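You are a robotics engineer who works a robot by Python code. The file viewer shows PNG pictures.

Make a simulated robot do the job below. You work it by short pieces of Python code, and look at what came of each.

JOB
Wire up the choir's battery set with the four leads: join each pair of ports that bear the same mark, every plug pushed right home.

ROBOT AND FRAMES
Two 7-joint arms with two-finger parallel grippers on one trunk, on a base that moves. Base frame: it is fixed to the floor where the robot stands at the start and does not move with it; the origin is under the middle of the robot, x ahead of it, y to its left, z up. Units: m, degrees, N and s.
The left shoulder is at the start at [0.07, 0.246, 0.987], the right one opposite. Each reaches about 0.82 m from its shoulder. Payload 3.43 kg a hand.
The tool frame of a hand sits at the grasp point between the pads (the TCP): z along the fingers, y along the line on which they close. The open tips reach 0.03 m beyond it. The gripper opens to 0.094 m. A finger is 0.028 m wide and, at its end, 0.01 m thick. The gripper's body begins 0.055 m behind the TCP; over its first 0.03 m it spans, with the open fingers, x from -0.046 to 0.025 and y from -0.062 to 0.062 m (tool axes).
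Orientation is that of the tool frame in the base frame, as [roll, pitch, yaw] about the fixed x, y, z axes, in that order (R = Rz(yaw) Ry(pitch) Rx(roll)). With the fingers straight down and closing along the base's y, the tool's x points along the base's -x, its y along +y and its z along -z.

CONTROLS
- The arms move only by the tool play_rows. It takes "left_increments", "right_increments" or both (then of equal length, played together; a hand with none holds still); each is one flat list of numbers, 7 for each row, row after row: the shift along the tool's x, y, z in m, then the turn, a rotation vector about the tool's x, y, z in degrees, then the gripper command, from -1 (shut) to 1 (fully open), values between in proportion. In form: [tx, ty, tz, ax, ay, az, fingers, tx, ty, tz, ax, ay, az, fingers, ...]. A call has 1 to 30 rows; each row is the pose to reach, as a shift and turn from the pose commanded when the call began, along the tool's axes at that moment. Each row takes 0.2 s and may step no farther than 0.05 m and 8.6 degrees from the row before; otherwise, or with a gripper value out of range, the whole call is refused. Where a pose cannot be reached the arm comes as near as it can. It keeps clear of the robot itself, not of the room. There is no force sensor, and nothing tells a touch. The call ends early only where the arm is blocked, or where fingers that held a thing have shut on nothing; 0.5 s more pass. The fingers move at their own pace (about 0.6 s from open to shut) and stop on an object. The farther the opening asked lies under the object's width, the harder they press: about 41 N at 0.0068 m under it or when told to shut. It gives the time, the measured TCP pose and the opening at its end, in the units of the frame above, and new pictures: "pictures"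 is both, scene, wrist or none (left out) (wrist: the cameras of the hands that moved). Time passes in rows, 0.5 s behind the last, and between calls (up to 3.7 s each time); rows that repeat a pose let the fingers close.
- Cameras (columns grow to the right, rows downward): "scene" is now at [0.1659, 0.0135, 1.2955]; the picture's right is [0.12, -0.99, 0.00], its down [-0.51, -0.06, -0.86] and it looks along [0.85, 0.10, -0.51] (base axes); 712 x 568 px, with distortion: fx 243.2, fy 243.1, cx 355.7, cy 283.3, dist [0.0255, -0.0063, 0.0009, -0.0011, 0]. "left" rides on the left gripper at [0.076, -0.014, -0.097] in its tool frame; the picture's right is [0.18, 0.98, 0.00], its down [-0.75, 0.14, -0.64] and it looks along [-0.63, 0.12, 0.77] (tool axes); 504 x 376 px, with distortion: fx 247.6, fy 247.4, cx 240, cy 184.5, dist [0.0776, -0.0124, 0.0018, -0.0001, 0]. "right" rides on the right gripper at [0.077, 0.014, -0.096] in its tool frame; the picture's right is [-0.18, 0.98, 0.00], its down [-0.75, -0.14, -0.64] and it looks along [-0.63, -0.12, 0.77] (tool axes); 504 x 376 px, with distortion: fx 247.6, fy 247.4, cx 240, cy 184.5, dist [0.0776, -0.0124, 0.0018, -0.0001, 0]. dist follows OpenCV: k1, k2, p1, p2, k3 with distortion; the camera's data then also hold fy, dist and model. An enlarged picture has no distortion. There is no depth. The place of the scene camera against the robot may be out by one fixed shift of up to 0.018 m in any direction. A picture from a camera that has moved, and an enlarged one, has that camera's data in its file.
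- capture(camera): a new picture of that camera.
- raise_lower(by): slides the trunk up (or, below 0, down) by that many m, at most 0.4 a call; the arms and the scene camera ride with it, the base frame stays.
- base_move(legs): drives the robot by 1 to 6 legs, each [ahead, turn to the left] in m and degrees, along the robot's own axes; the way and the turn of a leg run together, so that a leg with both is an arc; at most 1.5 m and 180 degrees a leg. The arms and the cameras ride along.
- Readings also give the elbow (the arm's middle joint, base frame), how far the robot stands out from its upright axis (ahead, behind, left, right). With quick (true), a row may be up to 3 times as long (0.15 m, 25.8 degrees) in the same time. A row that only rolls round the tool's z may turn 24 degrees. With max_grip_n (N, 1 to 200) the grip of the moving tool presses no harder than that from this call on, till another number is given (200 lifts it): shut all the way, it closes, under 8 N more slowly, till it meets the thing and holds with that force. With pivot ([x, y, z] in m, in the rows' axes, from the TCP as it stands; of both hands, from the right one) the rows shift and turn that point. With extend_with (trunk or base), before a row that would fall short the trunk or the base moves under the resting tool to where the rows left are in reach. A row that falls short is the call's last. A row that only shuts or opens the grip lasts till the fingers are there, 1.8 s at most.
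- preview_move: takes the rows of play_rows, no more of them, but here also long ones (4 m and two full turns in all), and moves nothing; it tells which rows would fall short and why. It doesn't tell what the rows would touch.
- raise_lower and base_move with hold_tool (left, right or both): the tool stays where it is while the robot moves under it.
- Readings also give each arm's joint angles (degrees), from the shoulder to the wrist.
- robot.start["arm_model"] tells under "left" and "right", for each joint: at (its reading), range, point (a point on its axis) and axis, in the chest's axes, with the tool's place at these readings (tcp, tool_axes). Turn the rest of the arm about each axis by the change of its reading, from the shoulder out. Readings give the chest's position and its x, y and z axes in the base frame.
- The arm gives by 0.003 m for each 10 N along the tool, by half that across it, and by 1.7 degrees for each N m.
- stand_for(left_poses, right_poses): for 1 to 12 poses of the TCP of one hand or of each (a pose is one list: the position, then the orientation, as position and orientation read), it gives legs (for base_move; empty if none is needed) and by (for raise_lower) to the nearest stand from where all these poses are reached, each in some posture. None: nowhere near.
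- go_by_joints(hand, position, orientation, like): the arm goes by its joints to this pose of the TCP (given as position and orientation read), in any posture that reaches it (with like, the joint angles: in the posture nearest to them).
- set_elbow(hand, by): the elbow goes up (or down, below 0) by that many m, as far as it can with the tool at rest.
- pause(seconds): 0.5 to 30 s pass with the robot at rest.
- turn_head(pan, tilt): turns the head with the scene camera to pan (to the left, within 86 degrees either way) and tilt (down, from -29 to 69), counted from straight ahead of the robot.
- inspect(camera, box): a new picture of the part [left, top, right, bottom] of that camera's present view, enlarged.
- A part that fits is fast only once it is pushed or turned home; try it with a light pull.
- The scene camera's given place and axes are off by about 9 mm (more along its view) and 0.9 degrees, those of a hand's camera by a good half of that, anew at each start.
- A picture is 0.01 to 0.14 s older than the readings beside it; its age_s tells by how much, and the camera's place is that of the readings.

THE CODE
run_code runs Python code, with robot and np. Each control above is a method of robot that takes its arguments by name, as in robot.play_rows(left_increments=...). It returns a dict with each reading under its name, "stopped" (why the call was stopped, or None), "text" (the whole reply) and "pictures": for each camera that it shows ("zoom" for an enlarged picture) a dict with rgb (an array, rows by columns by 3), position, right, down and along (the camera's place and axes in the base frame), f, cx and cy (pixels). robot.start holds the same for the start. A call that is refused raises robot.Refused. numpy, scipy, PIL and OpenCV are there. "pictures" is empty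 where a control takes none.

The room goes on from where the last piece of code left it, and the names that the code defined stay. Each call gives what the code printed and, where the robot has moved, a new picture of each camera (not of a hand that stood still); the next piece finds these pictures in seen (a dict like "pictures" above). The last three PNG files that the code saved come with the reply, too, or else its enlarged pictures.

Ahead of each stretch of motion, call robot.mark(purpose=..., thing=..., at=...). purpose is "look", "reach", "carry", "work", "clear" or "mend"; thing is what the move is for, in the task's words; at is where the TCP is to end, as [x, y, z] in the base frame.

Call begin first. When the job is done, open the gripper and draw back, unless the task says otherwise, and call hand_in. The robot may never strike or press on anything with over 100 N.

Request:
begin()

```text
The code runs in /workdir/runs/start0.
clock: 0.0
left_position: [0.3851, 0.4434, 1.1671]
left_orientation: [180.0, 0.1, -180.0]
left_width: 0.0943
left_joint angles: [169.6, -7.9, -46.2, 77.7, 57.0, -124.9, 1.0]
left_elbow: [0.144, 0.2269, 1.2683]
right_position: [0.3571, 0.018, 1.1426]
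right_orientation: [-180.0, -0.1, 180.0]
right_width: 0.094
right_joint angles: [142.9, 11.9, 86.7, 78.3, 89.7, 135.4, -158.0]
right_elbow: [0.2461, -0.2787, 1.2173]
trunk travel left (down, up): [-0.567, 0.273]
robot x, y, heading: [-0.002, -0.0021, 0.2]
stands out: [0.437, 0.272, 0.505, 0.342]
chest position: [-0.0005, -0.0002, 0.9865]
chest axes: [[1.0, 0.0, -0.0001], [0.0, 1.0, -0.0001], [0.0001, 0.0001, 1.0]]
head pan, tilt: [6.6, 30.9]
at 0 s; pictures: scene, right, left
```

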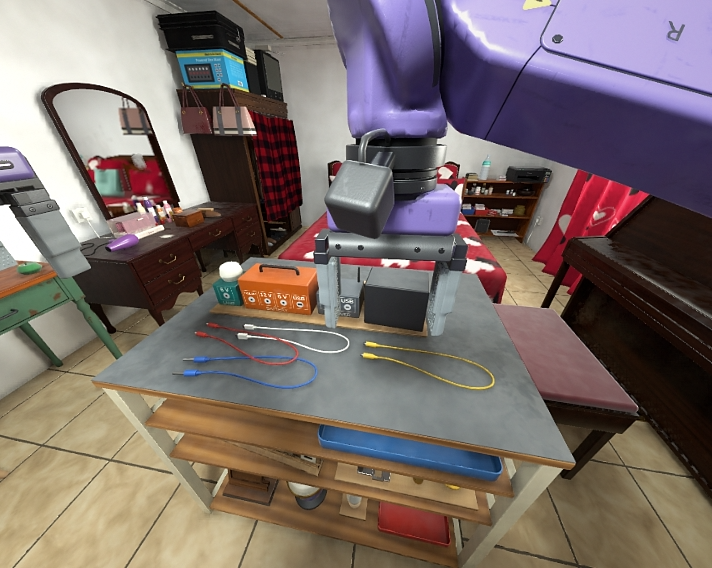

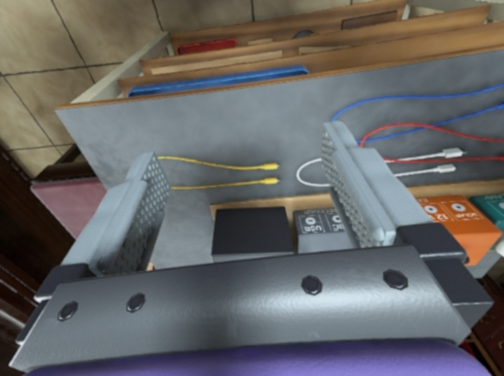

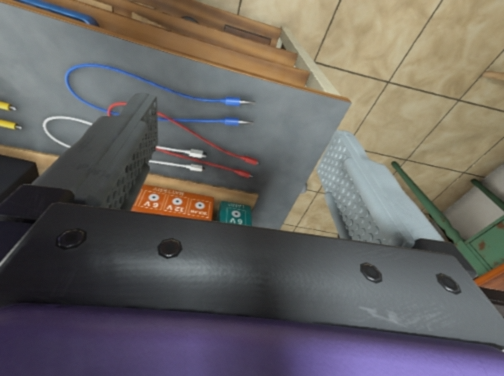

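```python
print(robot.start.keys())
print(robot.start['arm_model'])
for k,p in robot.start['pictures'].items():
    print(k,{a:b for a,b in p.items() if a!='rgb'})
r=robot.inspect(camera='scene',box=[200,240,330,340])
r2=robot.inspect(camera='scene',box=[310,250,440,350])
r3=robot.inspect(camera='scene',box=[160,290,320,410])
print(r['text'])
print({a:b for a,b in r['pictures']['zoom'].items() if a!='rgb'}, r['pictures']['zoom']['rgb'].shape)
```

```text
dict_keys(['stopped', 'text', 'clock', 'left_position', 'left_orientation', 'left_width', 'left_joint angles', 'left_elbow', 'right_position', 'right_orientation', 'right_width', 'right_joint angles', 'right_elbow', 'trunk travel left (down, up)', 'robot x, y, heading', 'stands out', 'chest position', 'chest axes', 'head pan, tilt', 'pictures', 'arm_model'])
{'left': {'at': [169.6, -7.89, -46.16, 77.69, 56.98, -124.95, 0.97], 'range': [[-66.0, 170.0], [-23.0, 147.0], [-147.0, 147.0], [2.0, 144.0], [-164.0, 164.0], [-164.0, 164.0], [-172.0, 172.0]], 'point': [[0.0699, 0.177, 0.0001], [0.0699, 0.2462, 0.0001], [0.0854, 0.2342, 0.0847], [0.1424, 0.2276, 0.2814], [0.2203, 0.2906, 0.3291], [0.3844, 0.4427, 0.3703], [0.3844, 0.4428, 0.3153]], 'axis': [[0.0, -1.0, -0.0001], [-0.9836, 0.0, 0.1804], [-0.1787, 0.1374, -0.9743], [-0.6922, 0.6861, 0.2238], [-0.7212, -0.6687, -0.1808], [-0.0155, -0.8662, 0.4994], [-0.0012, -0.0009, 1.0]], 'slides': [False, False, False, False, False, False, False], 'tcp': [0.3846, 0.4429, 0.1803], 'tool_axes': [[-1.0, 0.0003, -0.0012], [0.0003, 1.0, 0.0009], [0.0012, 0.0009, -1.0]]}, 'right': {'at': [142.86, 11.89, 86.69, 78.32, 89.72, 135.43, -158.02], 'range': [[-66.0, 170.0], [-23.0, 147.0], [-147.0, 147.0], [2.0, 144.0], [-164.0, 164.0], [-164.0, 164.0], [-172.0, 172.0]], 'point': [[0.0699, -0.1772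, 0.0001], [0.0699, -0.2464, 0.0001], [0.1212, -0.2643, 0.0678], [0.246, -0.2771, 0.2298], [0.2927, -0.191, 0.2821], [0.3578, 0.0171, 0.3468], [0.3578, 0.0171, 0.2918]], 'axis': [[0.0, -1.0, -0.0001], [0.7973, 0.0001, -0.6036], [0.5907, -0.2062, 0.7801], [-0.7888, 0.0564, 0.6121], [0.2862, 0.9149, 0.2845], [-0.3245, 0.8034, -0.4992], [-0.0009, 0.0008, -1.0]], 'slides': [False, False, False, False, False, False, False], 'tcp': [0.3577, 0.0172, 0.1568], 'tool_axes': [[-1.0, 0.0001, 0.0009], [0.0001, 1.0, 0.0008], [-0.0009, 0.0008, -1.0]]}}
scene {'position': array([0.1659, 0.0135, 1.2955]), 'right': array([ 1.151e-01, -9.934e-01,  1.000e-04]), 'down': array([-0.5097, -0.0591, -0.8583]), 'along': array([ 0.8526,  0.0987, -0.5131]), 'f': 243.2, 'cx': 355.7, 'cy': 283.3, 'fy': 243.1, 'dist': array([ 0.0255, -0.0063,  0.0009, -0.0011,  0.    ]), 'model': 'radial', 'age_s': 0.108}
right {'position': array([0.2818, 0.0328, 1.2381]), 'right': array([1.837e-01, 9.830e-01, 9.000e-04]), 'down': array([ 0.7544, -0.1417,  0.641 ]), 'along': array([ 0.6301, -0.1171, -0.7676]), 'f': 247.6, 'cx': 240.0, 'cy': 184.5, 'fy': 247.4, 'dist': array([ 0.0776, -0.0124,  0.0018, -0.0001,  0.    ]), 'model': 'radial', 'age_s': 0.1}
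left {'position': array([0.3086, 0.429 , 1.2625]), 'right': array([-0.1848,  0.9828,  0.0019]), 'down': array([0.7532, 0.1404, 0.6427]), 'along': array([ 0.6312,  0.1202, -0.7662]), 'f': 247.6, 'cx': 240.0, 'cy': 184.5, 'fy': 247.4, 'dist': array([ 0.0776, -0.0124,  0.0018, -0.0001,  0.    ]), 'model': 'radial', 'age_s': 0.101}
5.55 times; it has an f, cx and cy of its own
{'position': array([0.1659, 0.0135, 1.2955]), 'right': array([ 1.151e-01, -9.934e-01,  1.000e-04]), 'down': array([-0.5097, -0.0591, -0.8583]), 'along': array([ 0.8526,  0.0987, -0.5131]), 'f': 1349.2, 'cx': 854.1, 'cy': 248.6, 'age_s': 0.108} (571, 712, 3)
at 0 s; pictures: 002_zoom.png, 003_zoom.png, 004_zoom.png
```

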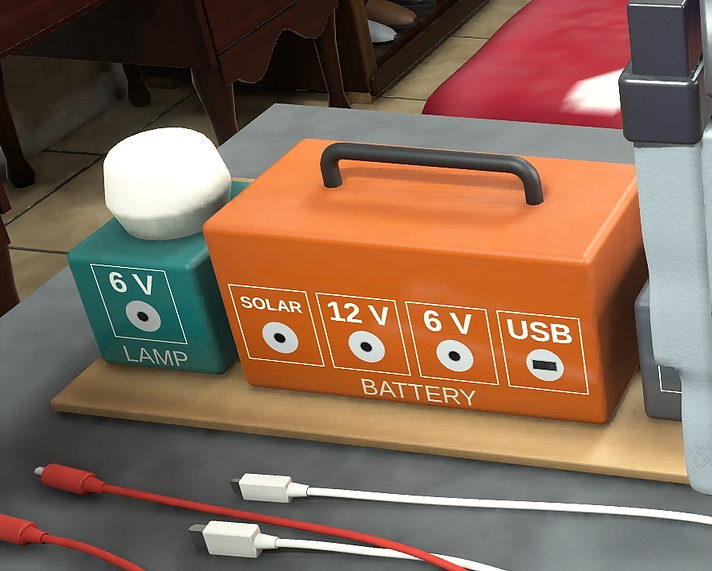

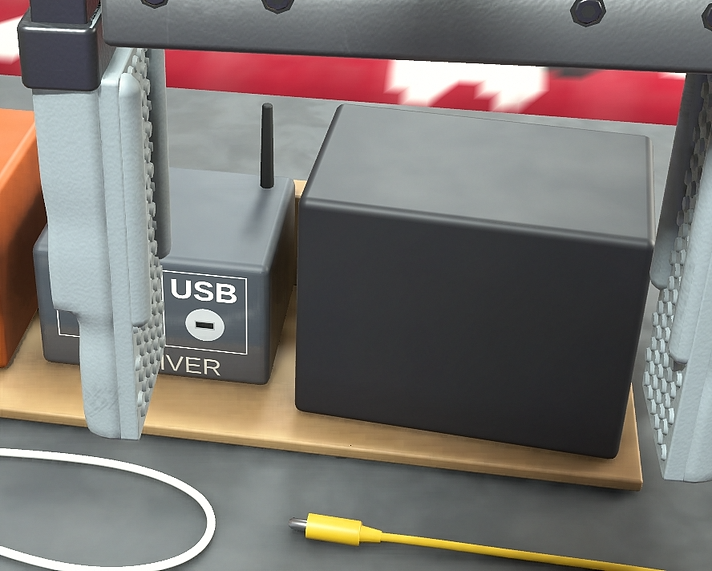

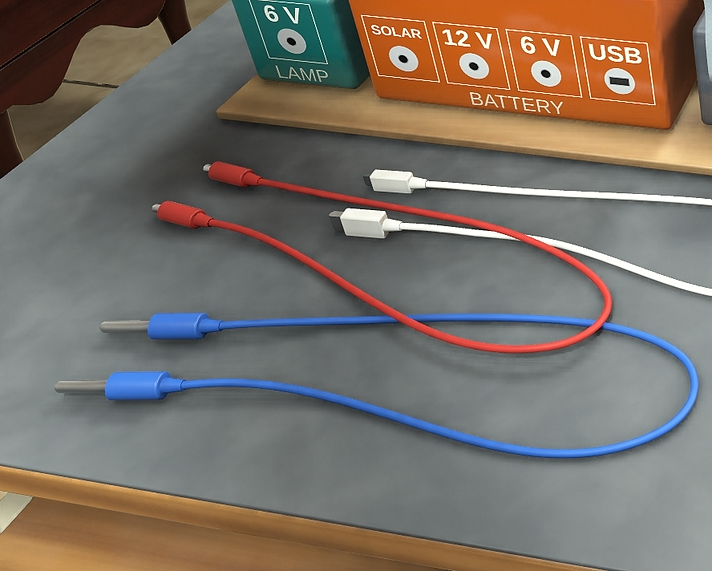

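```python
r=robot.inspect(camera='right',box=[190,150,400,290])
r2=robot.inspect(camera='left',box=[110,130,280,250])
r3=robot.inspect(camera='scene',box=[350,320,510,410])
```

```text
at 0 s; pictures: 005_zoom.png, 006_zoom.png, 007_zoom.png
```

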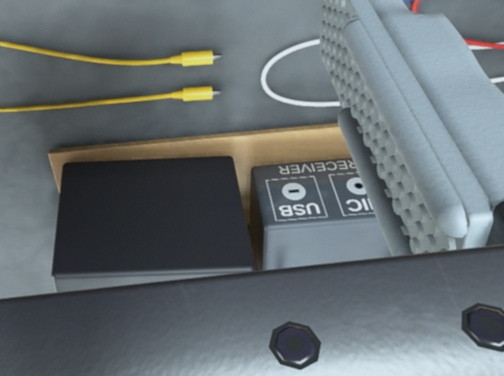

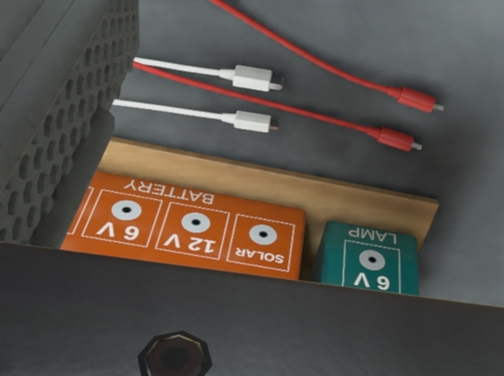

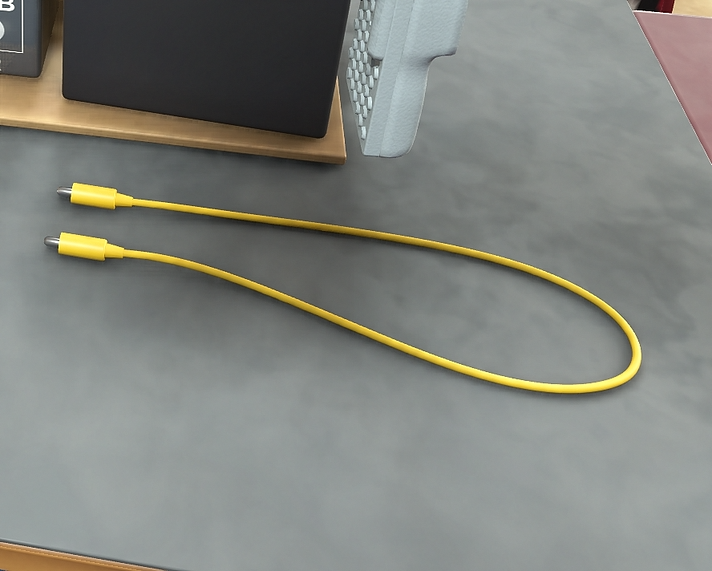

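```python
import cv2
from scipy.spatial.transform import Rotation as Rot, Slerp
from PIL import Image, ImageDraw
np.set_printoptions(precision=4,suppress=True,linewidth=160)
def Kof(p):
    return np.array([[p['f'],0,p['cx']],[0,p.get('fy',p['f']),p['cy']],[0,0,1.]])
def Rcam(p):
    return np.stack([p['right'],p['down'],p['along']],1)
def ray(p,u,v):
    if 'dist' in p and p['dist'] is not None:
        q=cv2.undistortPointsIter(np.array([[[u,v]]],float),Kof(p),np.array(p['dist'],float),None,None,(cv2.TERM_CRITERIA_COUNT|cv2.TERM_CRITERIA_EPS,100,1e-9))[0,0]
    else:
        q=np.array([(u-p['cx'])/p['f'],(v-p['cy'])/p.get('fy',p['f'])])
    d=Rcam(p)@np.array([q[0],q[1],1.]); return np.array(p['position'],float),d/np.linalg.norm(d)
def proj(p,X):
    X=np.atleast_2d(np.array(X,float)); c=(X-np.array(p['position']))@Rcam(p)
    d=np.array(p['dist'],float) if 'dist' in p else np.zeros(5)
    return cv2.projectPoints(c,np.zeros(3),np.zeros(3),Kof(p),d)[0][:,0,:]
def tri(obs):
    A=np.zeros((3,3));b=np.zeros(3);rs=[]
    for p,u,v in obs:
        o,d=ray(p,u,v);M=np.eye(3)-np.outer(d,d);A+=M;b+=M@o;rs.append((o,M))
    X=np.linalg.solve(A,b)
    return X,[round(float(np.linalg.norm(M@(X-o))),4) for o,M in rs]
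def onz(p,u,v,z):
    o,d=ray(p,u,v);return o+d*(z-o[2])/d[2]
def onplane(p,u,v,P,n):
    o,d=ray(p,u,v);n=np.array(n,float);return o+d*((np.array(P)-o)@n)/(d@n)
def zoom(cam,box):
    return robot.inspect(camera=cam,box=[int(b) for b in box])['pictures']['zoom']
Z={}
Z['s1']=zoom('scene',[200,240,330,340]);Z['s2']=zoom('scene',[310,250,440,350]);Z['s3']=zoom('scene',[160,290,320,410])
Z['r1']=zoom('right',[190,150,400,290]);Z['l1']=zoom('left',[110,130,280,250]);Z['s4']=zoom('scene',[350,320,510,410])
S0=robot.start['pictures']
print('lamp6V',tri([(Z['s1'],143,317),(Z['l1'],372,259.5)]))
print('solar',tri([(Z['s1'],280,338),(Z['l1'],263,234.5)]))
print('12V',tri([(Z['s1'],366,347),(Z['l1'],196,222.5)]))
print('6V',tri([(Z['s1'],455,356),(Z['l1'],126.5,210)]))
print('recUSB',tri([(Z['s2'],204,325),(Z['r1'],294,190.5)]))
print('board L',tri([(Z['s1'],51,404),(Z['l1'],438,203)]))
print('board R',tri([(Z['s2'],641,482),(Z['r1'],50,153)]))
print('yellow tip1',tri([(Z['s4'],57,192),(Z['r1'],221,93)]))
print('yellow tip2',tri([(Z['s4'],44,241),(Z['r1'],221,57)]))
print('red tip1',tri([(Z['s3'],203,169),(Z['l1'],421,147)]))
print('red tip2',tri([(Z['s3'],152,208),(Z['l1'],443,108)]))
print('white tip1',tri([(Z['s3'],364,181),(Z['l1'],279,126)]))
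print('white tip2',tri([(Z['s3'],330,221),(Z['l1'],285,83)]))
print('table FL',tri([(S0['scene'],92,380),(S0['left'],350,101)]))
print('table FR',tri([(S0['scene'],575,462),(S0['right'],55,109)]))
print('black TR',tri([(Z['s2'],651,250),(Z['r1'],53,272)]))
print('black TL',tri([(Z['s2'],300,203),(Z['r1'],251,267)]))
print('black BR',tri([(Z['s2'],617,458),(Z['r1'],64,163)]))
Image.fromarray(S0['scene']['rgb']).resize((1424,1136),Image.LANCZOS).save('a.png')
```

```text
lamp6V (array([0.7546, 0.4994, 0.8529]), [0.0125, 0.0125])
solar (array([0.7425, 0.41  , 0.8531]), [0.0129, 0.0129])
12V (array([0.7391, 0.3578, 0.8532]), [0.0131, 0.0131])
6V (array([0.7358, 0.3051, 0.8533]), [0.0134, 0.0134])
recUSB (array([0.5494, 0.0775, 1.0092]), [0.0029, 0.0029])
board L (array([0.72  , 0.5479, 0.8124]), [0.0127, 0.0127])
board R (array([ 0.6393, -0.1048,  0.8633]), [0.0089, 0.0089])
yellow tip1 (array([0.5667, 0.0483, 0.8964]), [0.0043, 0.0043])
yellow tip2 (array([0.5375, 0.0515, 0.8925]), [0.004, 0.004])
red tip1 (array([0.6648, 0.5213, 0.8113]), [0.012, 0.012])
red tip2 (array([0.6247, 0.5288, 0.8128]), [0.0121, 0.0121])
white tip1 (array([0.6671, 0.4105, 0.8092]), [0.0125, 0.0125])
white tip2 (array([0.6259, 0.4108, 0.8119]), [0.013, 0.013])
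table FL (array([0.4571, 0.6541, 0.8163]), [0.0116, 0.0116])
table FR (array([ 0.4068, -0.3198,  0.8212]), [0.01, 0.01])
black TR (array([ 0.6639, -0.0975,  0.9715]), [0.0093, 0.0093])
black TL (array([0.4883, 0.041 , 1.0985]), [0.0044, 0.0044])
black BR (array([ 0.6469, -0.0938,  0.8701]), [0.009, 0.009])
at 0 s; pictures: a.png
```

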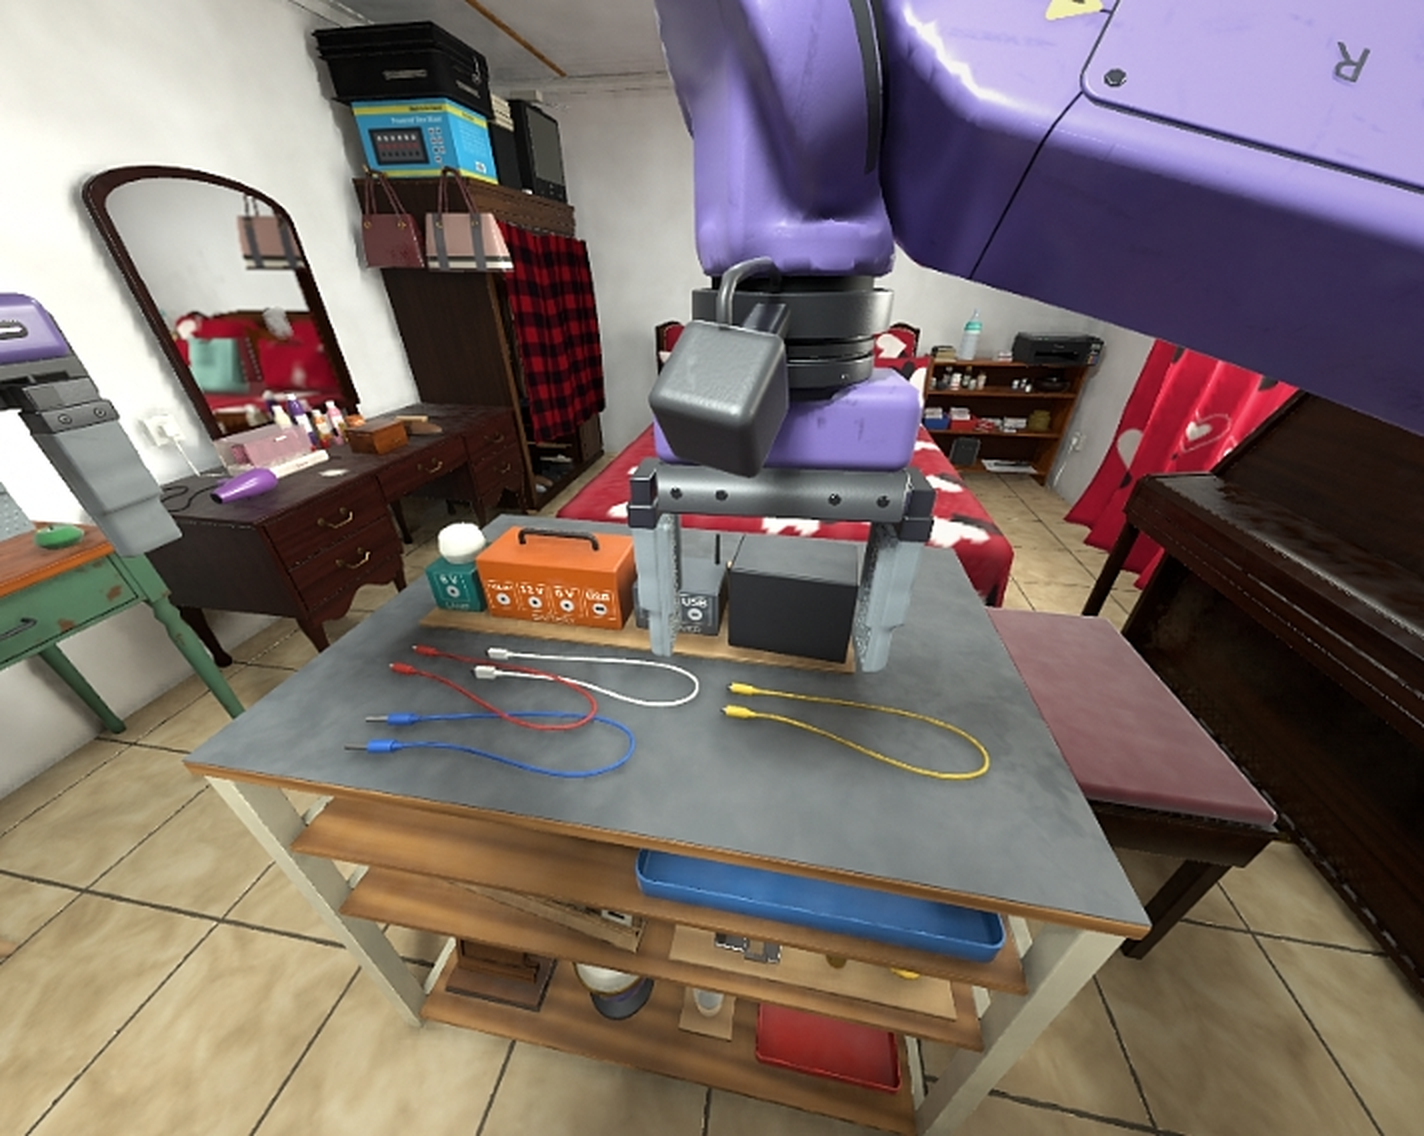

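```python
def crop(p,u,v,w,h,s):
    im=Image.fromarray(p['rgb']).crop((int(u-w/2),int(v-h/2),int(u-w/2)+w,int(v-h/2)+h)).resize((w*s,h*s),Image.BICUBIC); return im
def mosaic(ims,nc,fn):
    w=max(i.size[0] for i in ims);h=max(i.size[1] for i in ims);nr=(len(ims)+nc-1)//nc
    M=Image.new('RGB',(w*nc,h*nr))
    for k,i in enumerate(ims): M.paste(i,((k%nc)*w,(k//nc)*h))
    M.save(fn)
ims=[]
for (u,v) in [(226,296),(251,299),(267,301),(283,302),(299,304),(347,307),(212,325),(201,334),(248,326),(243,336),(371,344),(369,356),(196,359),(186,373)]:
    z=zoom('scene',[u-15,v-12,u+15,v+12]); ims.append(Image.fromarray(z['rgb']).resize((356,285),Image.LANCZOS))
print(z['f'],z['rgb'].shape)
mosaic(ims,4,'a.png')
zg=zoom('scene',[300,220,480,345]);Image.fromarray(zg['rgb']).save('b.png')
p=np.array(robot.start['right_position'])
print(proj(zg,[p+[dx,dy,-0.03] for dx in(-.014,0,.014) for dy in (.047,-.047)]))
```

```text
3884.6 (571, 712, 3)
[[101.722  534.3931]
 [471.6566 566.143 ]
 [113.0784 496.8957]
 [465.9538 525.7688]
 [123.445  462.6667]
 [460.7656 489.0372]]
at 0 s; pictures: a.png, b.png
```

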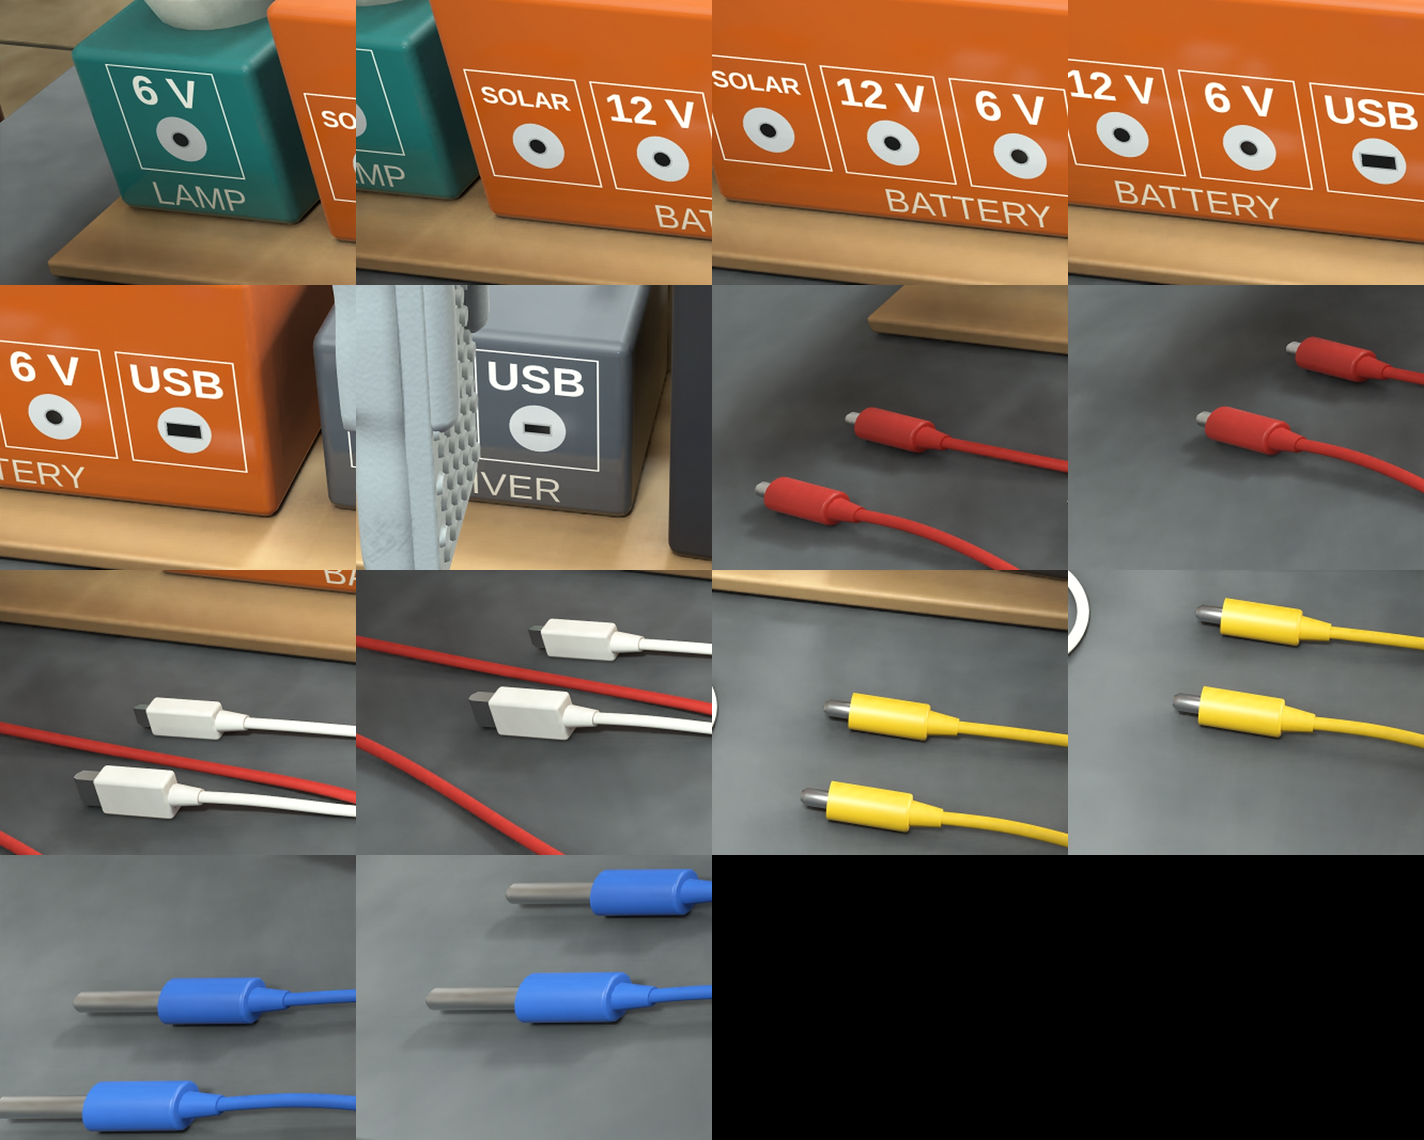

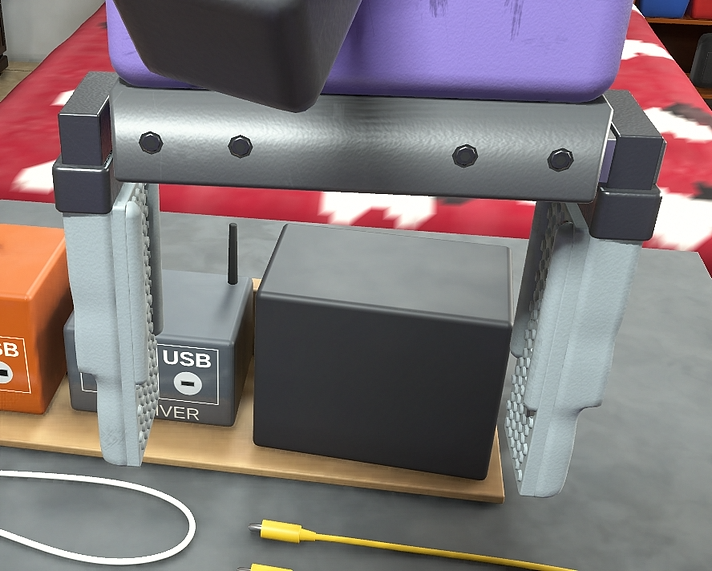

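```python
from scipy.optimize import least_squares
def corr(p,x):
    # x: shift (cam axes, m), rotvec (cam axes, rad)
    q=dict(p);R=Rcam(p);U,_,Vt=np.linalg.svd(R);R=U@Vt
    q['position']=np.array(p['position'])+R@x[:3]
    R2=R@Rot.from_rotvec(x[3:6]).as_matrix()
    q['right'],q['down'],q['along']=R2.T
    return q
Z['sg']=zg
OB={ 'lamp6V':[('scene',Z['s1'],143,317),('left',Z['l1'],372,259.5)],
'solar':[('scene',Z['s1'],280,338),('left',Z['l1'],263,234.5)],
'12V':[('scene',Z['s1'],366,347),('left',Z['l1'],196,222.5)],
'6V':[('scene',Z['s1'],455,356),('left',Z['l1'],126.5,210)],
'recUSB':[('scene',Z['s2'],204,325),('right',Z['r1'],294,190.5)],
'boardL':[('scene',Z['s1'],51,404),('left',Z['l1'],438,203)],
'boardR':[('scene',Z['s2'],641,482),('right',Z['r1'],50,153)],
'y1':[('scene',Z['s4'],57,192),('right',Z['r1'],221,93)],
'y2':[('scene',Z['s4'],44,241),('right',Z['r1'],221,57)],
'r1':[('scene',Z['s3'],203,169),('left',Z['l1'],421,147)],
'r2':[('scene',Z['s3'],152,208),('left',Z['l1'],443,108)],
'w1':[('scene',Z['s3'],364,181),('left',Z['l1'],279,126)],
'w2':[('scene',Z['s3'],330,221),('left',Z['l1'],285,83)],
'tFL':[('scene',S0['scene'],92,380),('left',S0['left'],350,101)],
'tFR':[('scene',S0['scene'],575,462),('right',S0['right'],55,109)],
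}
Z['r2']=zoom('right',[400,130,504,240]);Z['l2']=zoom('left',[0,70,100,170]);Z['l3']=zoom('left',[200,70,370,190])
mosaic([Image.fromarray(Z[k]['rgb']).resize((Z[k]['rgb'].shape[1]*2,Z[k]['rgb'].shape[0]*2),Image.BICUBIC) for k in('r2','l2','l3')],2,'a.png')
print([Z[k]['rgb'].shape for k in('r2','l2','l3')])
AM=robot.start['arm_model']
def fk(h,q,full=False):
    m=AM[h];R=np.eye(3);t=np.zeros(3);pts=[];axs=[]
    for i in range(7):
        a=np.array(m['axis'][i]);a=a/np.linalg.norm(a);p=np.array(m['point'][i])
        pts.append(R@p+t);axs.append(R@a)
        Ri=Rot.from_rotvec(a*np.radians(q[i]-m['at'][i])).as_matrix()
        t=t+R@(p-Ri@p);R=R@Ri
    P=R@np.array(m['tcp'])+t;Rt=R@np.array(m['tool_axes']).T
    return (P,Rt,np.array(pts),np.array(axs)) if full else (P,Rt)
print(fk('right',robot.start['right_joint angles']))
print(fk('right',[0,0,0,0,0,0,0],True))
```

```text
[(376, 504, 3), (376, 504, 3), (376, 504, 3)]
(array([0.3578, 0.0172, 0.1572]), array([[-1.    ,  0.0005,  0.0006],
       [ 0.0005,  1.    ,  0.0014],
       [-0.0006,  0.0014, -1.    ]]))
(array([ 0.0698, -0.2463, -0.8139]), array([[-1.    ,  0.    ,  0.0001],
       [ 0.    ,  1.    ,  0.0001],
       [-0.0001,  0.0001, -1.    ]]), array([[ 0.0699, -0.1772,  0.0001],
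       [ 0.0699, -0.2464,  0.0001],
       [ 0.0699, -0.2464, -0.0867],
       [ 0.0402, -0.2464, -0.2895],
       [ 0.0698, -0.2463, -0.3965],
       [ 0.0698, -0.2463, -0.6239],
       [ 0.0698, -0.2463, -0.6789]]), array([[ 0.    , -1.    , -0.0001],
       [-1.    ,  0.    , -0.0002],
       [ 0.0001,  0.    , -1.    ],
       [ 0.    ,  1.    ,  0.0001],
       [ 0.    ,  0.0001, -1.    ],
       [ 0.    , -0.8659, -0.5002],
       [ 0.0001,  0.0001, -1.    ]]))
at 0 s; pictures: none, as the robot has not moved
```

View /workdir/runs/start0/a.png

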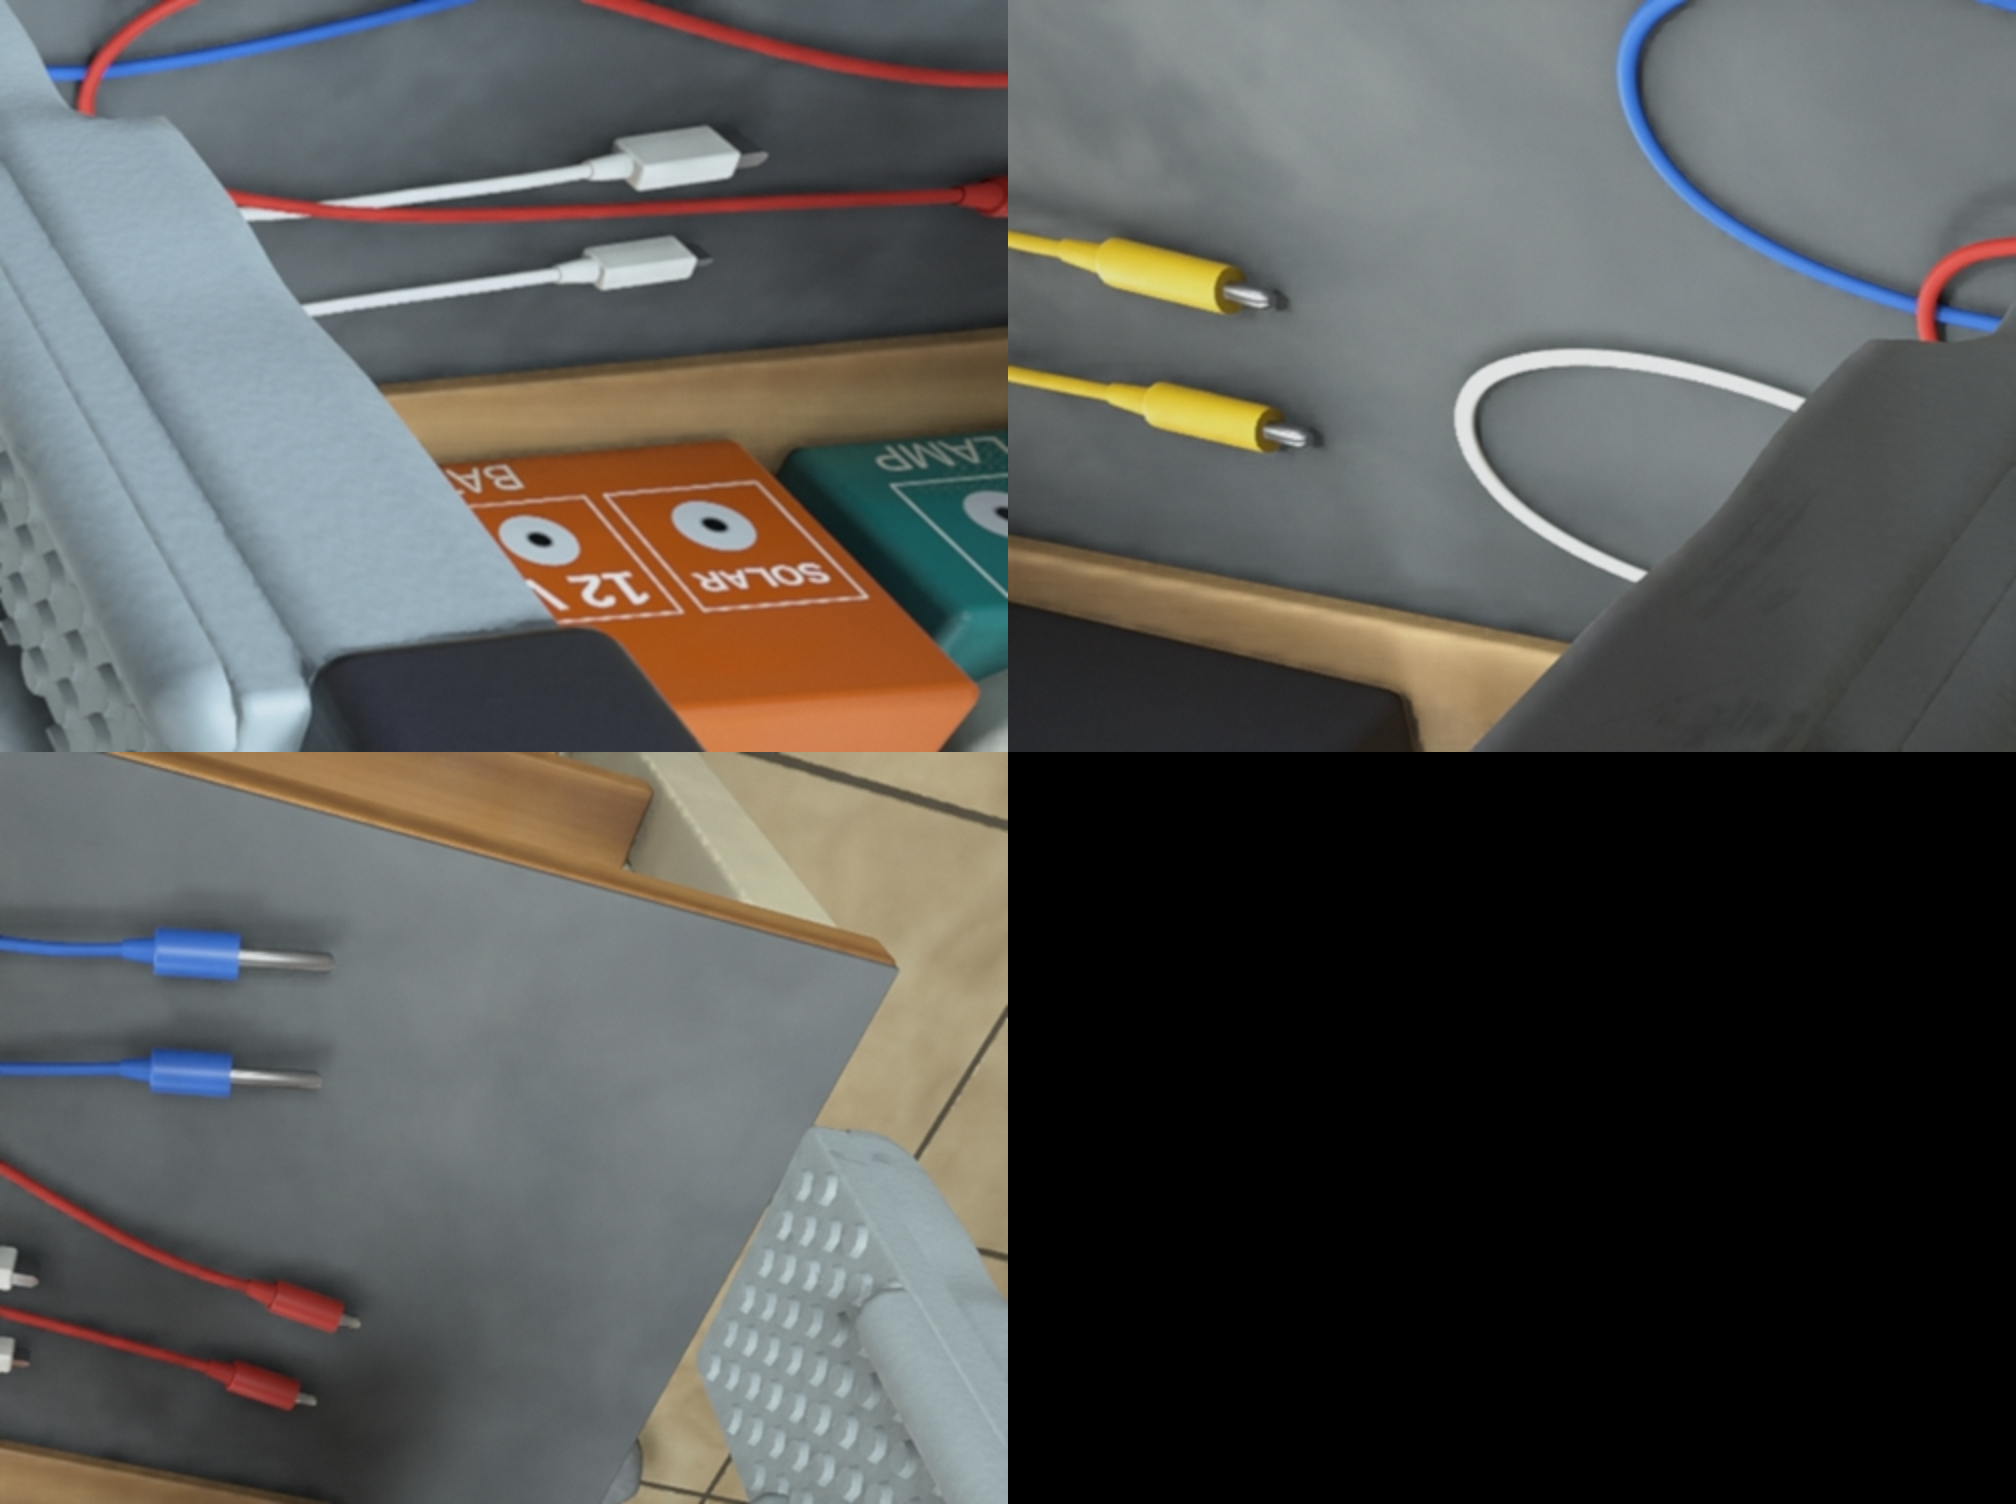

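```python
def h2(u,v): return (u+.5)/2-.5,(v+.5)/2-.5
OB['solar'].append(('right',Z['r2'],*h2(714,524)))
OB['12V'].append(('right',Z['r2'],*h2(539,540)))
OB['w1'].append(('right',Z['r2'],*h2(707,254)))
OB['w2'].append(('right',Z['r2'],*h2(756,141)))
OB['y1'].append(('left',Z['l2'],*h2(1313-1008,438)))
OB['y2'].append(('left',Z['l2'],*h2(1275-1008,300)))
OB['tFL'][1]=('left',Z['l3'],*h2(898,968-752))
OB['b1']=[('scene',Z['s3'],99,327),('left',Z['l3'],*h2(321,1081-752))]
OB['b2']=[('scene',Z['s3'],55,387),('left',Z['l3'],*h2(333,962-752))]
names=list(OB);cams=['scene','left','right']
pr=np.array(robot.start['right_position'])
def res(x):
    C={c:x[6*i:6*i+6] for i,c in enumerate(cams)};r=[]
    for c in cams:
        r+=list(C[c][:3]/(0.012 if c=='scene' else 0.003))+list(C[c][3:]/np.radians(0.6 if c=='scene' else 0.35))
    P=x[18:].reshape(-1,3)
    for n,X in zip(names,P):
        for c,p,u,v in OB[n]:
            r+=list((proj(corr(p,C[c]),X)[0]-[u,v])/(0.7 if n in('lamp6V','solar','12V','6V','recUSB') else 2))
    q=proj(corr(zg,C['scene']),[pr+[-.012,.047,-.03],pr+[-.012,-.047,-.03]])
    r+=list((q-[[141,465],[522,496]]).ravel()/6)
    return np.array(r)
x0=np.r_[np.zeros(18),np.concatenate([onz(OB[n][-1][1],*OB[n][-1][2:],0.82) for n in names])]
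s=least_squares(res,x0,x_scale=0.01);CAL={c:s.x[6*i:6*i+6] for i,c in enumerate(cams)}
print(s.cost)
for c in cams: print(c,CAL[c][:3],np.degrees(CAL[c][3:]))
for n,X in zip(names,s.x[18:].reshape(-1,3)): print(n,X)
```

```text
8.56978216474266
scene [-0.0089  0.0163  0.0043] [-0.1589 -0.3437  0.2949]
left [-0.0015  0.0032  0.0033] [-0.2657 -0.0793 -0.4755]
right [ 0.0007 -0.003  -0.003 ] [0.3045 0.2404 0.0012]
lamp6V [0.7441 0.5005 0.8543]
solar [0.7327 0.4128 0.8541]
12V [0.73   0.3616 0.854 ]
6V [0.7269 0.3099 0.8541]
recUSB [0.715  0.1149 0.8617]
boardL [0.7112 0.5485 0.8133]
boardR [ 0.6727 -0.109   0.8141]
y1 [0.6277 0.0618 0.8116]
y2 [0.5887 0.0654 0.8117]
r1 [0.6576 0.5224 0.8113]
r2 [0.6189 0.5301 0.8117]
w1 [0.6593 0.413  0.8109]
w2 [0.6194 0.4132 0.8118]
tFL [0.4593 0.6668 0.8008]
tFR [ 0.3993 -0.3093  0.8141]
b1 [0.5268 0.4941 0.8124]
b2 [0.4878 0.4888 0.8119]
at 0 s; pictures: none, as the robot has not moved
```

```python
def cs(p,c='scene'): return corr(p,CAL[c])
def topview(pics,z,x0=0.38,x1=0.98,y0=-0.36,y1=0.68,res=0.0008,grid=0.05):
    H=int((x1-x0)/res);W=int((y1-y0)/res)
    xs=x1-np.arange(H)*res;ys=y1-np.arange(W)*res
    X=np.stack([np.repeat(xs,W),np.tile(ys,H),np.full(H*W,z)],1)
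    out=np.zeros((H,W,3),np.uint8)
    for p in pics:
        c=(X-p['position'])@Rcam(p)
        if 'dist' in p: uv=proj(p,X)
        else: uv=c[:,:2]/c[:,2:]*p['f']+[p['cx'],p['cy']]
        uv=uv.reshape(H,W,2).astype(np.float32)
        im=cv2.remap(p['rgb'],uv[...,0],uv[...,1],cv2.INTER_CUBIC)
        h,w=p['rgb'].shape[:2];m=(uv[...,0]>0)&(uv[...,0]<w-1)&(uv[...,1]>0)&(uv[...,1]<h-1)&(c[:,2].reshape(H,W)>0)
        out[m]=im[m]
    I=Image.fromarray(out);d=ImageDraw.Draw(I,'RGBA')
    if grid:
        for x in np.arange(np.ceil(x0/grid)*grid,x1,grid): d.line([(0,(x1-x)/res),(W,(x1-x)/res)],fill=(255,255,255,60));d.text((2,(x1-x)/res),'%.3f'%x,fill=(0,255,0))
        for y in np.arange(np.ceil(y0/grid)*grid,y1,grid): d.line([((y1-y)/res,0),((y1-y)/res,H)],fill=(255,255,255,60));d.text(((y1-y)/res,2),'%.3f'%y,fill=(0,255,0))
    return I
Z['s5']=zoom('scene',[280,300,400,396])
topview([cs(S0['scene'])]+[cs(Z[k]) for k in('s1','s2','s3','s4','s5')],0.809).save('top.png')
p=cs(Z['s2'])
BL=onz(p,296,410,0.814);BR=onz(p,618,458,0.814);print(BL,BR)
n=np.array([np.cos(np.radians(-3.4)),np.sin(np.radians(-3.4)),0])
TL=onplane(p,299,203,BL,n);TR=onplane(p,653,247,BL,n);print(TL,TR)
print(onz(p,340,103,TL[2]),onz(p,650,138,TL[2]))
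print('board back',onz(p,300,181,0.814))
print('rec',onz(p,44,361,0.814),onz(p,269,384,0.814));rb=onz(p,269,384,0.814);t=onplane(p,270,265,rb,n);print(t,onz(p,294,180,t[2]),onplane(p,204,325,rb,n));a=onz(p,267,185,t[2]);print('ant',a,onplane(p,267,104,a,n))
p=cs(Z['s1']);b=onz(p,606,423,0.814);print('bat',onz(p,248,385,0.814),b);t=onplane(p,582,266,b,n);print(t,onplane(p,203,226,b,n),onz(p,305,139,t[2]))
print('table far',onz(cs(S0['scene']),248,257,0.805),onz(cs(S0['scene']),477,274,0.805))
```

```text
[0.7089 0.0656 0.814 ] [ 0.6896 -0.1001  0.814 ]
[0.7089 0.0655 0.9433] [ 0.699  -0.1011  0.936 ]
[0.8165 0.0522 0.9433] [ 0.7932 -0.1113  0.9433]
board back [0.949  0.0841 0.814 ]
rec [0.7354 0.2099 0.814 ] [0.7289 0.0822 0.814 ]
[0.7289 0.0817 0.8925] [0.8166 0.0771 0.8925] [0.731  0.1176 0.8496]
ant [0.8094 0.0919 0.8925] [0.8094 0.0918 0.9442]
bat [0.7398 0.4454 0.814 ] [0.7281 0.2304 0.814 ]
[0.7282 0.2324 0.9157] [0.7408 0.4449 0.9192] [0.8534 0.443  0.9157]
table far [1.1248 0.6401 0.805 ] [ 1.0657 -0.3552  0.805 ]
at 0 s; pictures: top.png
```

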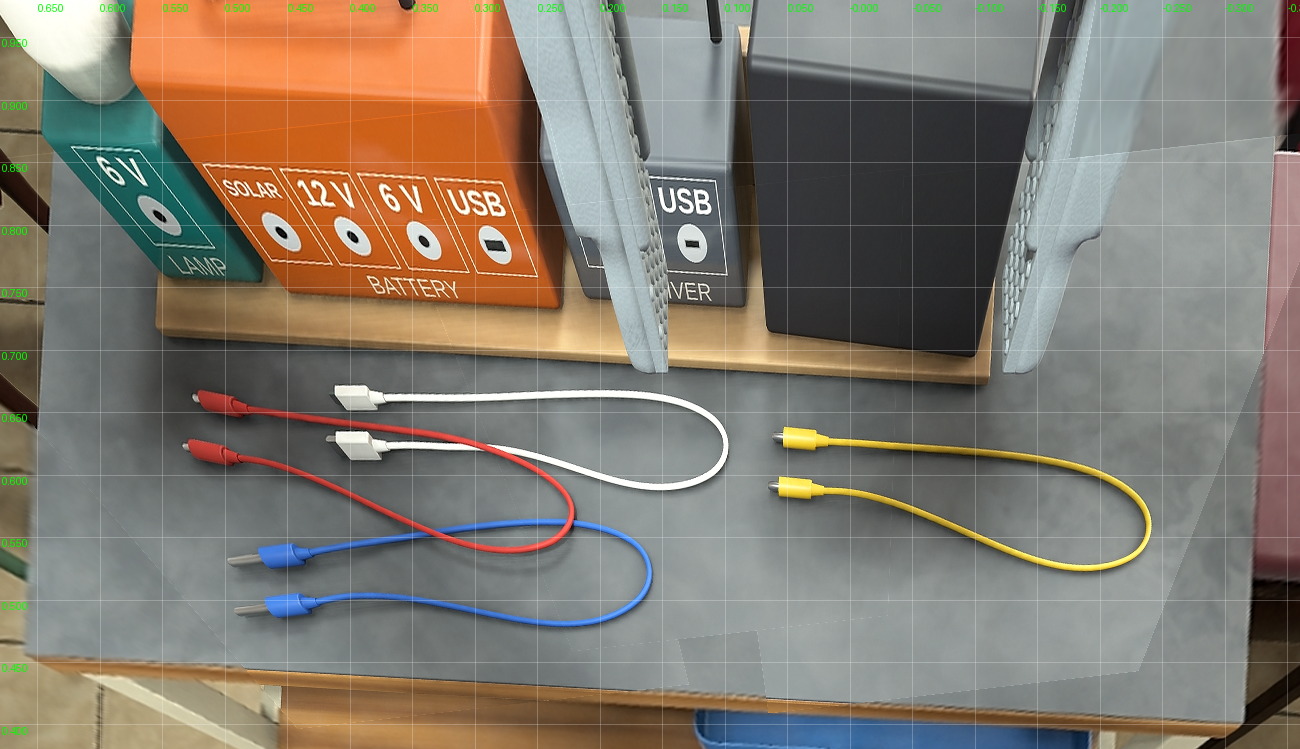

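```python
def Rtool(yaw,tilt=0,roll=0):
    # yaw: direction the plug points (deg). tool -x along the plug; tilt: fingers lean toward the plug's tip; roll about plug axis
    R0=np.array([[-1,0,0],[0,1,0],[0,0,-1.]])
    return Rot.from_euler('z',yaw,degrees=True).as_matrix()@Rot.from_euler('x',roll,degrees=True).as_matrix()@Rot.from_euler('y',-tilt,degrees=True).as_matrix()@R0
def rpy(R): return list(Rot.from_matrix(R).as_euler('xyz',degrees=True))
def pose(p,R): return [float(a) for a in p]+[float(a) for a in rpy(R)]
print(Rtool(0,20))
L=[pose([0.72,0.5,0.878],Rtool(-3,15)),pose([0.70,0.26,0.878],Rtool(-3,15)),pose([0.657,0.5,0.836],Rtool(85,15)),pose([0.49,0.45,0.836],Rtool(95,15))]
Rr=[pose([0.83,-0.07,0.878],Rtool(174,20)),pose([0.87,0.03,0.878],Rtool(174,20)),pose([0.59,0.04,0.836],Rtool(90,20))]
for a in (dict(left_poses=L),dict(right_poses=Rr),dict(left_poses=L,right_poses=Rr),dict(left_poses=L+[pose([0.70,0.115,0.878],Rtool(-3,15))])):
    try: print(robot.stand_for(**a)['text'])
    except Exception as e: print(e)
def faceview(p,C,yaw,w=0.05,h=0.05,res=0.0002):
    e=np.array([np.sin(np.radians(yaw)),-np.cos(np.radians(yaw)),0]);W=int(w/res);H=int(h/res)
    a=(np.arange(W)-(W-1)/2)*res;b=(np.arange(H)-(H-1)/2)*res
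    X=np.array(C)+np.tile(a,H)[:,None]*e+np.repeat(b,W)[:,None]*[0,0,-1]
    c=(X-p['position'])@Rcam(p);uv=(c[:,:2]/c[:,2:]*p['f']+[p['cx'],p['cy']]).reshape(H,W,2).astype(np.float32)
    return cv2.remap(p['rgb'],uv[...,0],uv[...,1],cv2.INTER_CUBIC)
def zat(cam,X,half,base=None):
    b=base if base is not None else robot.capture(camera=cam)['pictures'][cam]
    u,v=proj(corr(b,CAL[cam]),X)[0];H,W=b['rgb'].shape[:2];hv=half*H/W
    u=min(max(u,half),W-half);v=min(max(v,hv),H-hv)
    return zoom(cam,[round(u-half),round(v-hv),round(u+half),round(v+hv)])
PORT={'lamp6V':[0.7441,0.5005,0.8543],'solar':[0.7327,0.4128,0.8541],'12V':[0.73,0.3616,0.854],'6V':[0.7269,0.3099,0.8541],'batUSB':[0.724,0.258,0.854],'recUSB':[0.725,0.1165,0.854]}
ims=[]
for k,X in PORT.items():
    z=zat('scene',X,20,S0['scene']);f=faceview(cs(z),X,-3.4,0.03,0.03,0.0001);ims.append(Image.fromarray(f))
    g=f.astype(float).min(2);c=g[90:210,70:230];thr=(np.percentile(c,2)+np.percentile(c,80))/2
    ys,xs=np.nonzero(c<thr);print(k,'hole eq dia',2*np.sqrt(len(xs)/np.pi)*0.1,np.ptp(xs)*.1,np.ptp(ys)*.1)
mosaic(ims,3,'a.png')
```

```text
[[-0.9397  0.      0.342 ]
 [ 0.      1.      0.    ]
 [-0.342   0.     -0.9397]]
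legs: [[0.0, 45.0], [0.2121, 0.0], [0.0, -45.0]]
by: 0.0
legs: [[0.0, 45.0], [0.2121, 0.0], [0.0, 15.0]]
by: 0.2
legs: None
by: None
legs: [[0.0, 45.0], [0.1061, 0.0], [0.0, -60.0]]
by: 0.0
lamp6V hole eq dia 6.595952944313696 11.200000000000001 9.700000000000001
solar hole eq dia 6.541680296265541 6.7 6.5
12V hole eq dia 6.519258853831449 6.6000000000000005 6.6000000000000005
6V hole eq dia 6.529991757512455 6.6000000000000005 6.5
batUSB hole eq dia 9.782468205023456 15.600000000000001 11.9
recUSB hole eq dia 6.58629420001316 9.5 3.7
at 0 s; pictures: scene, a.png
```

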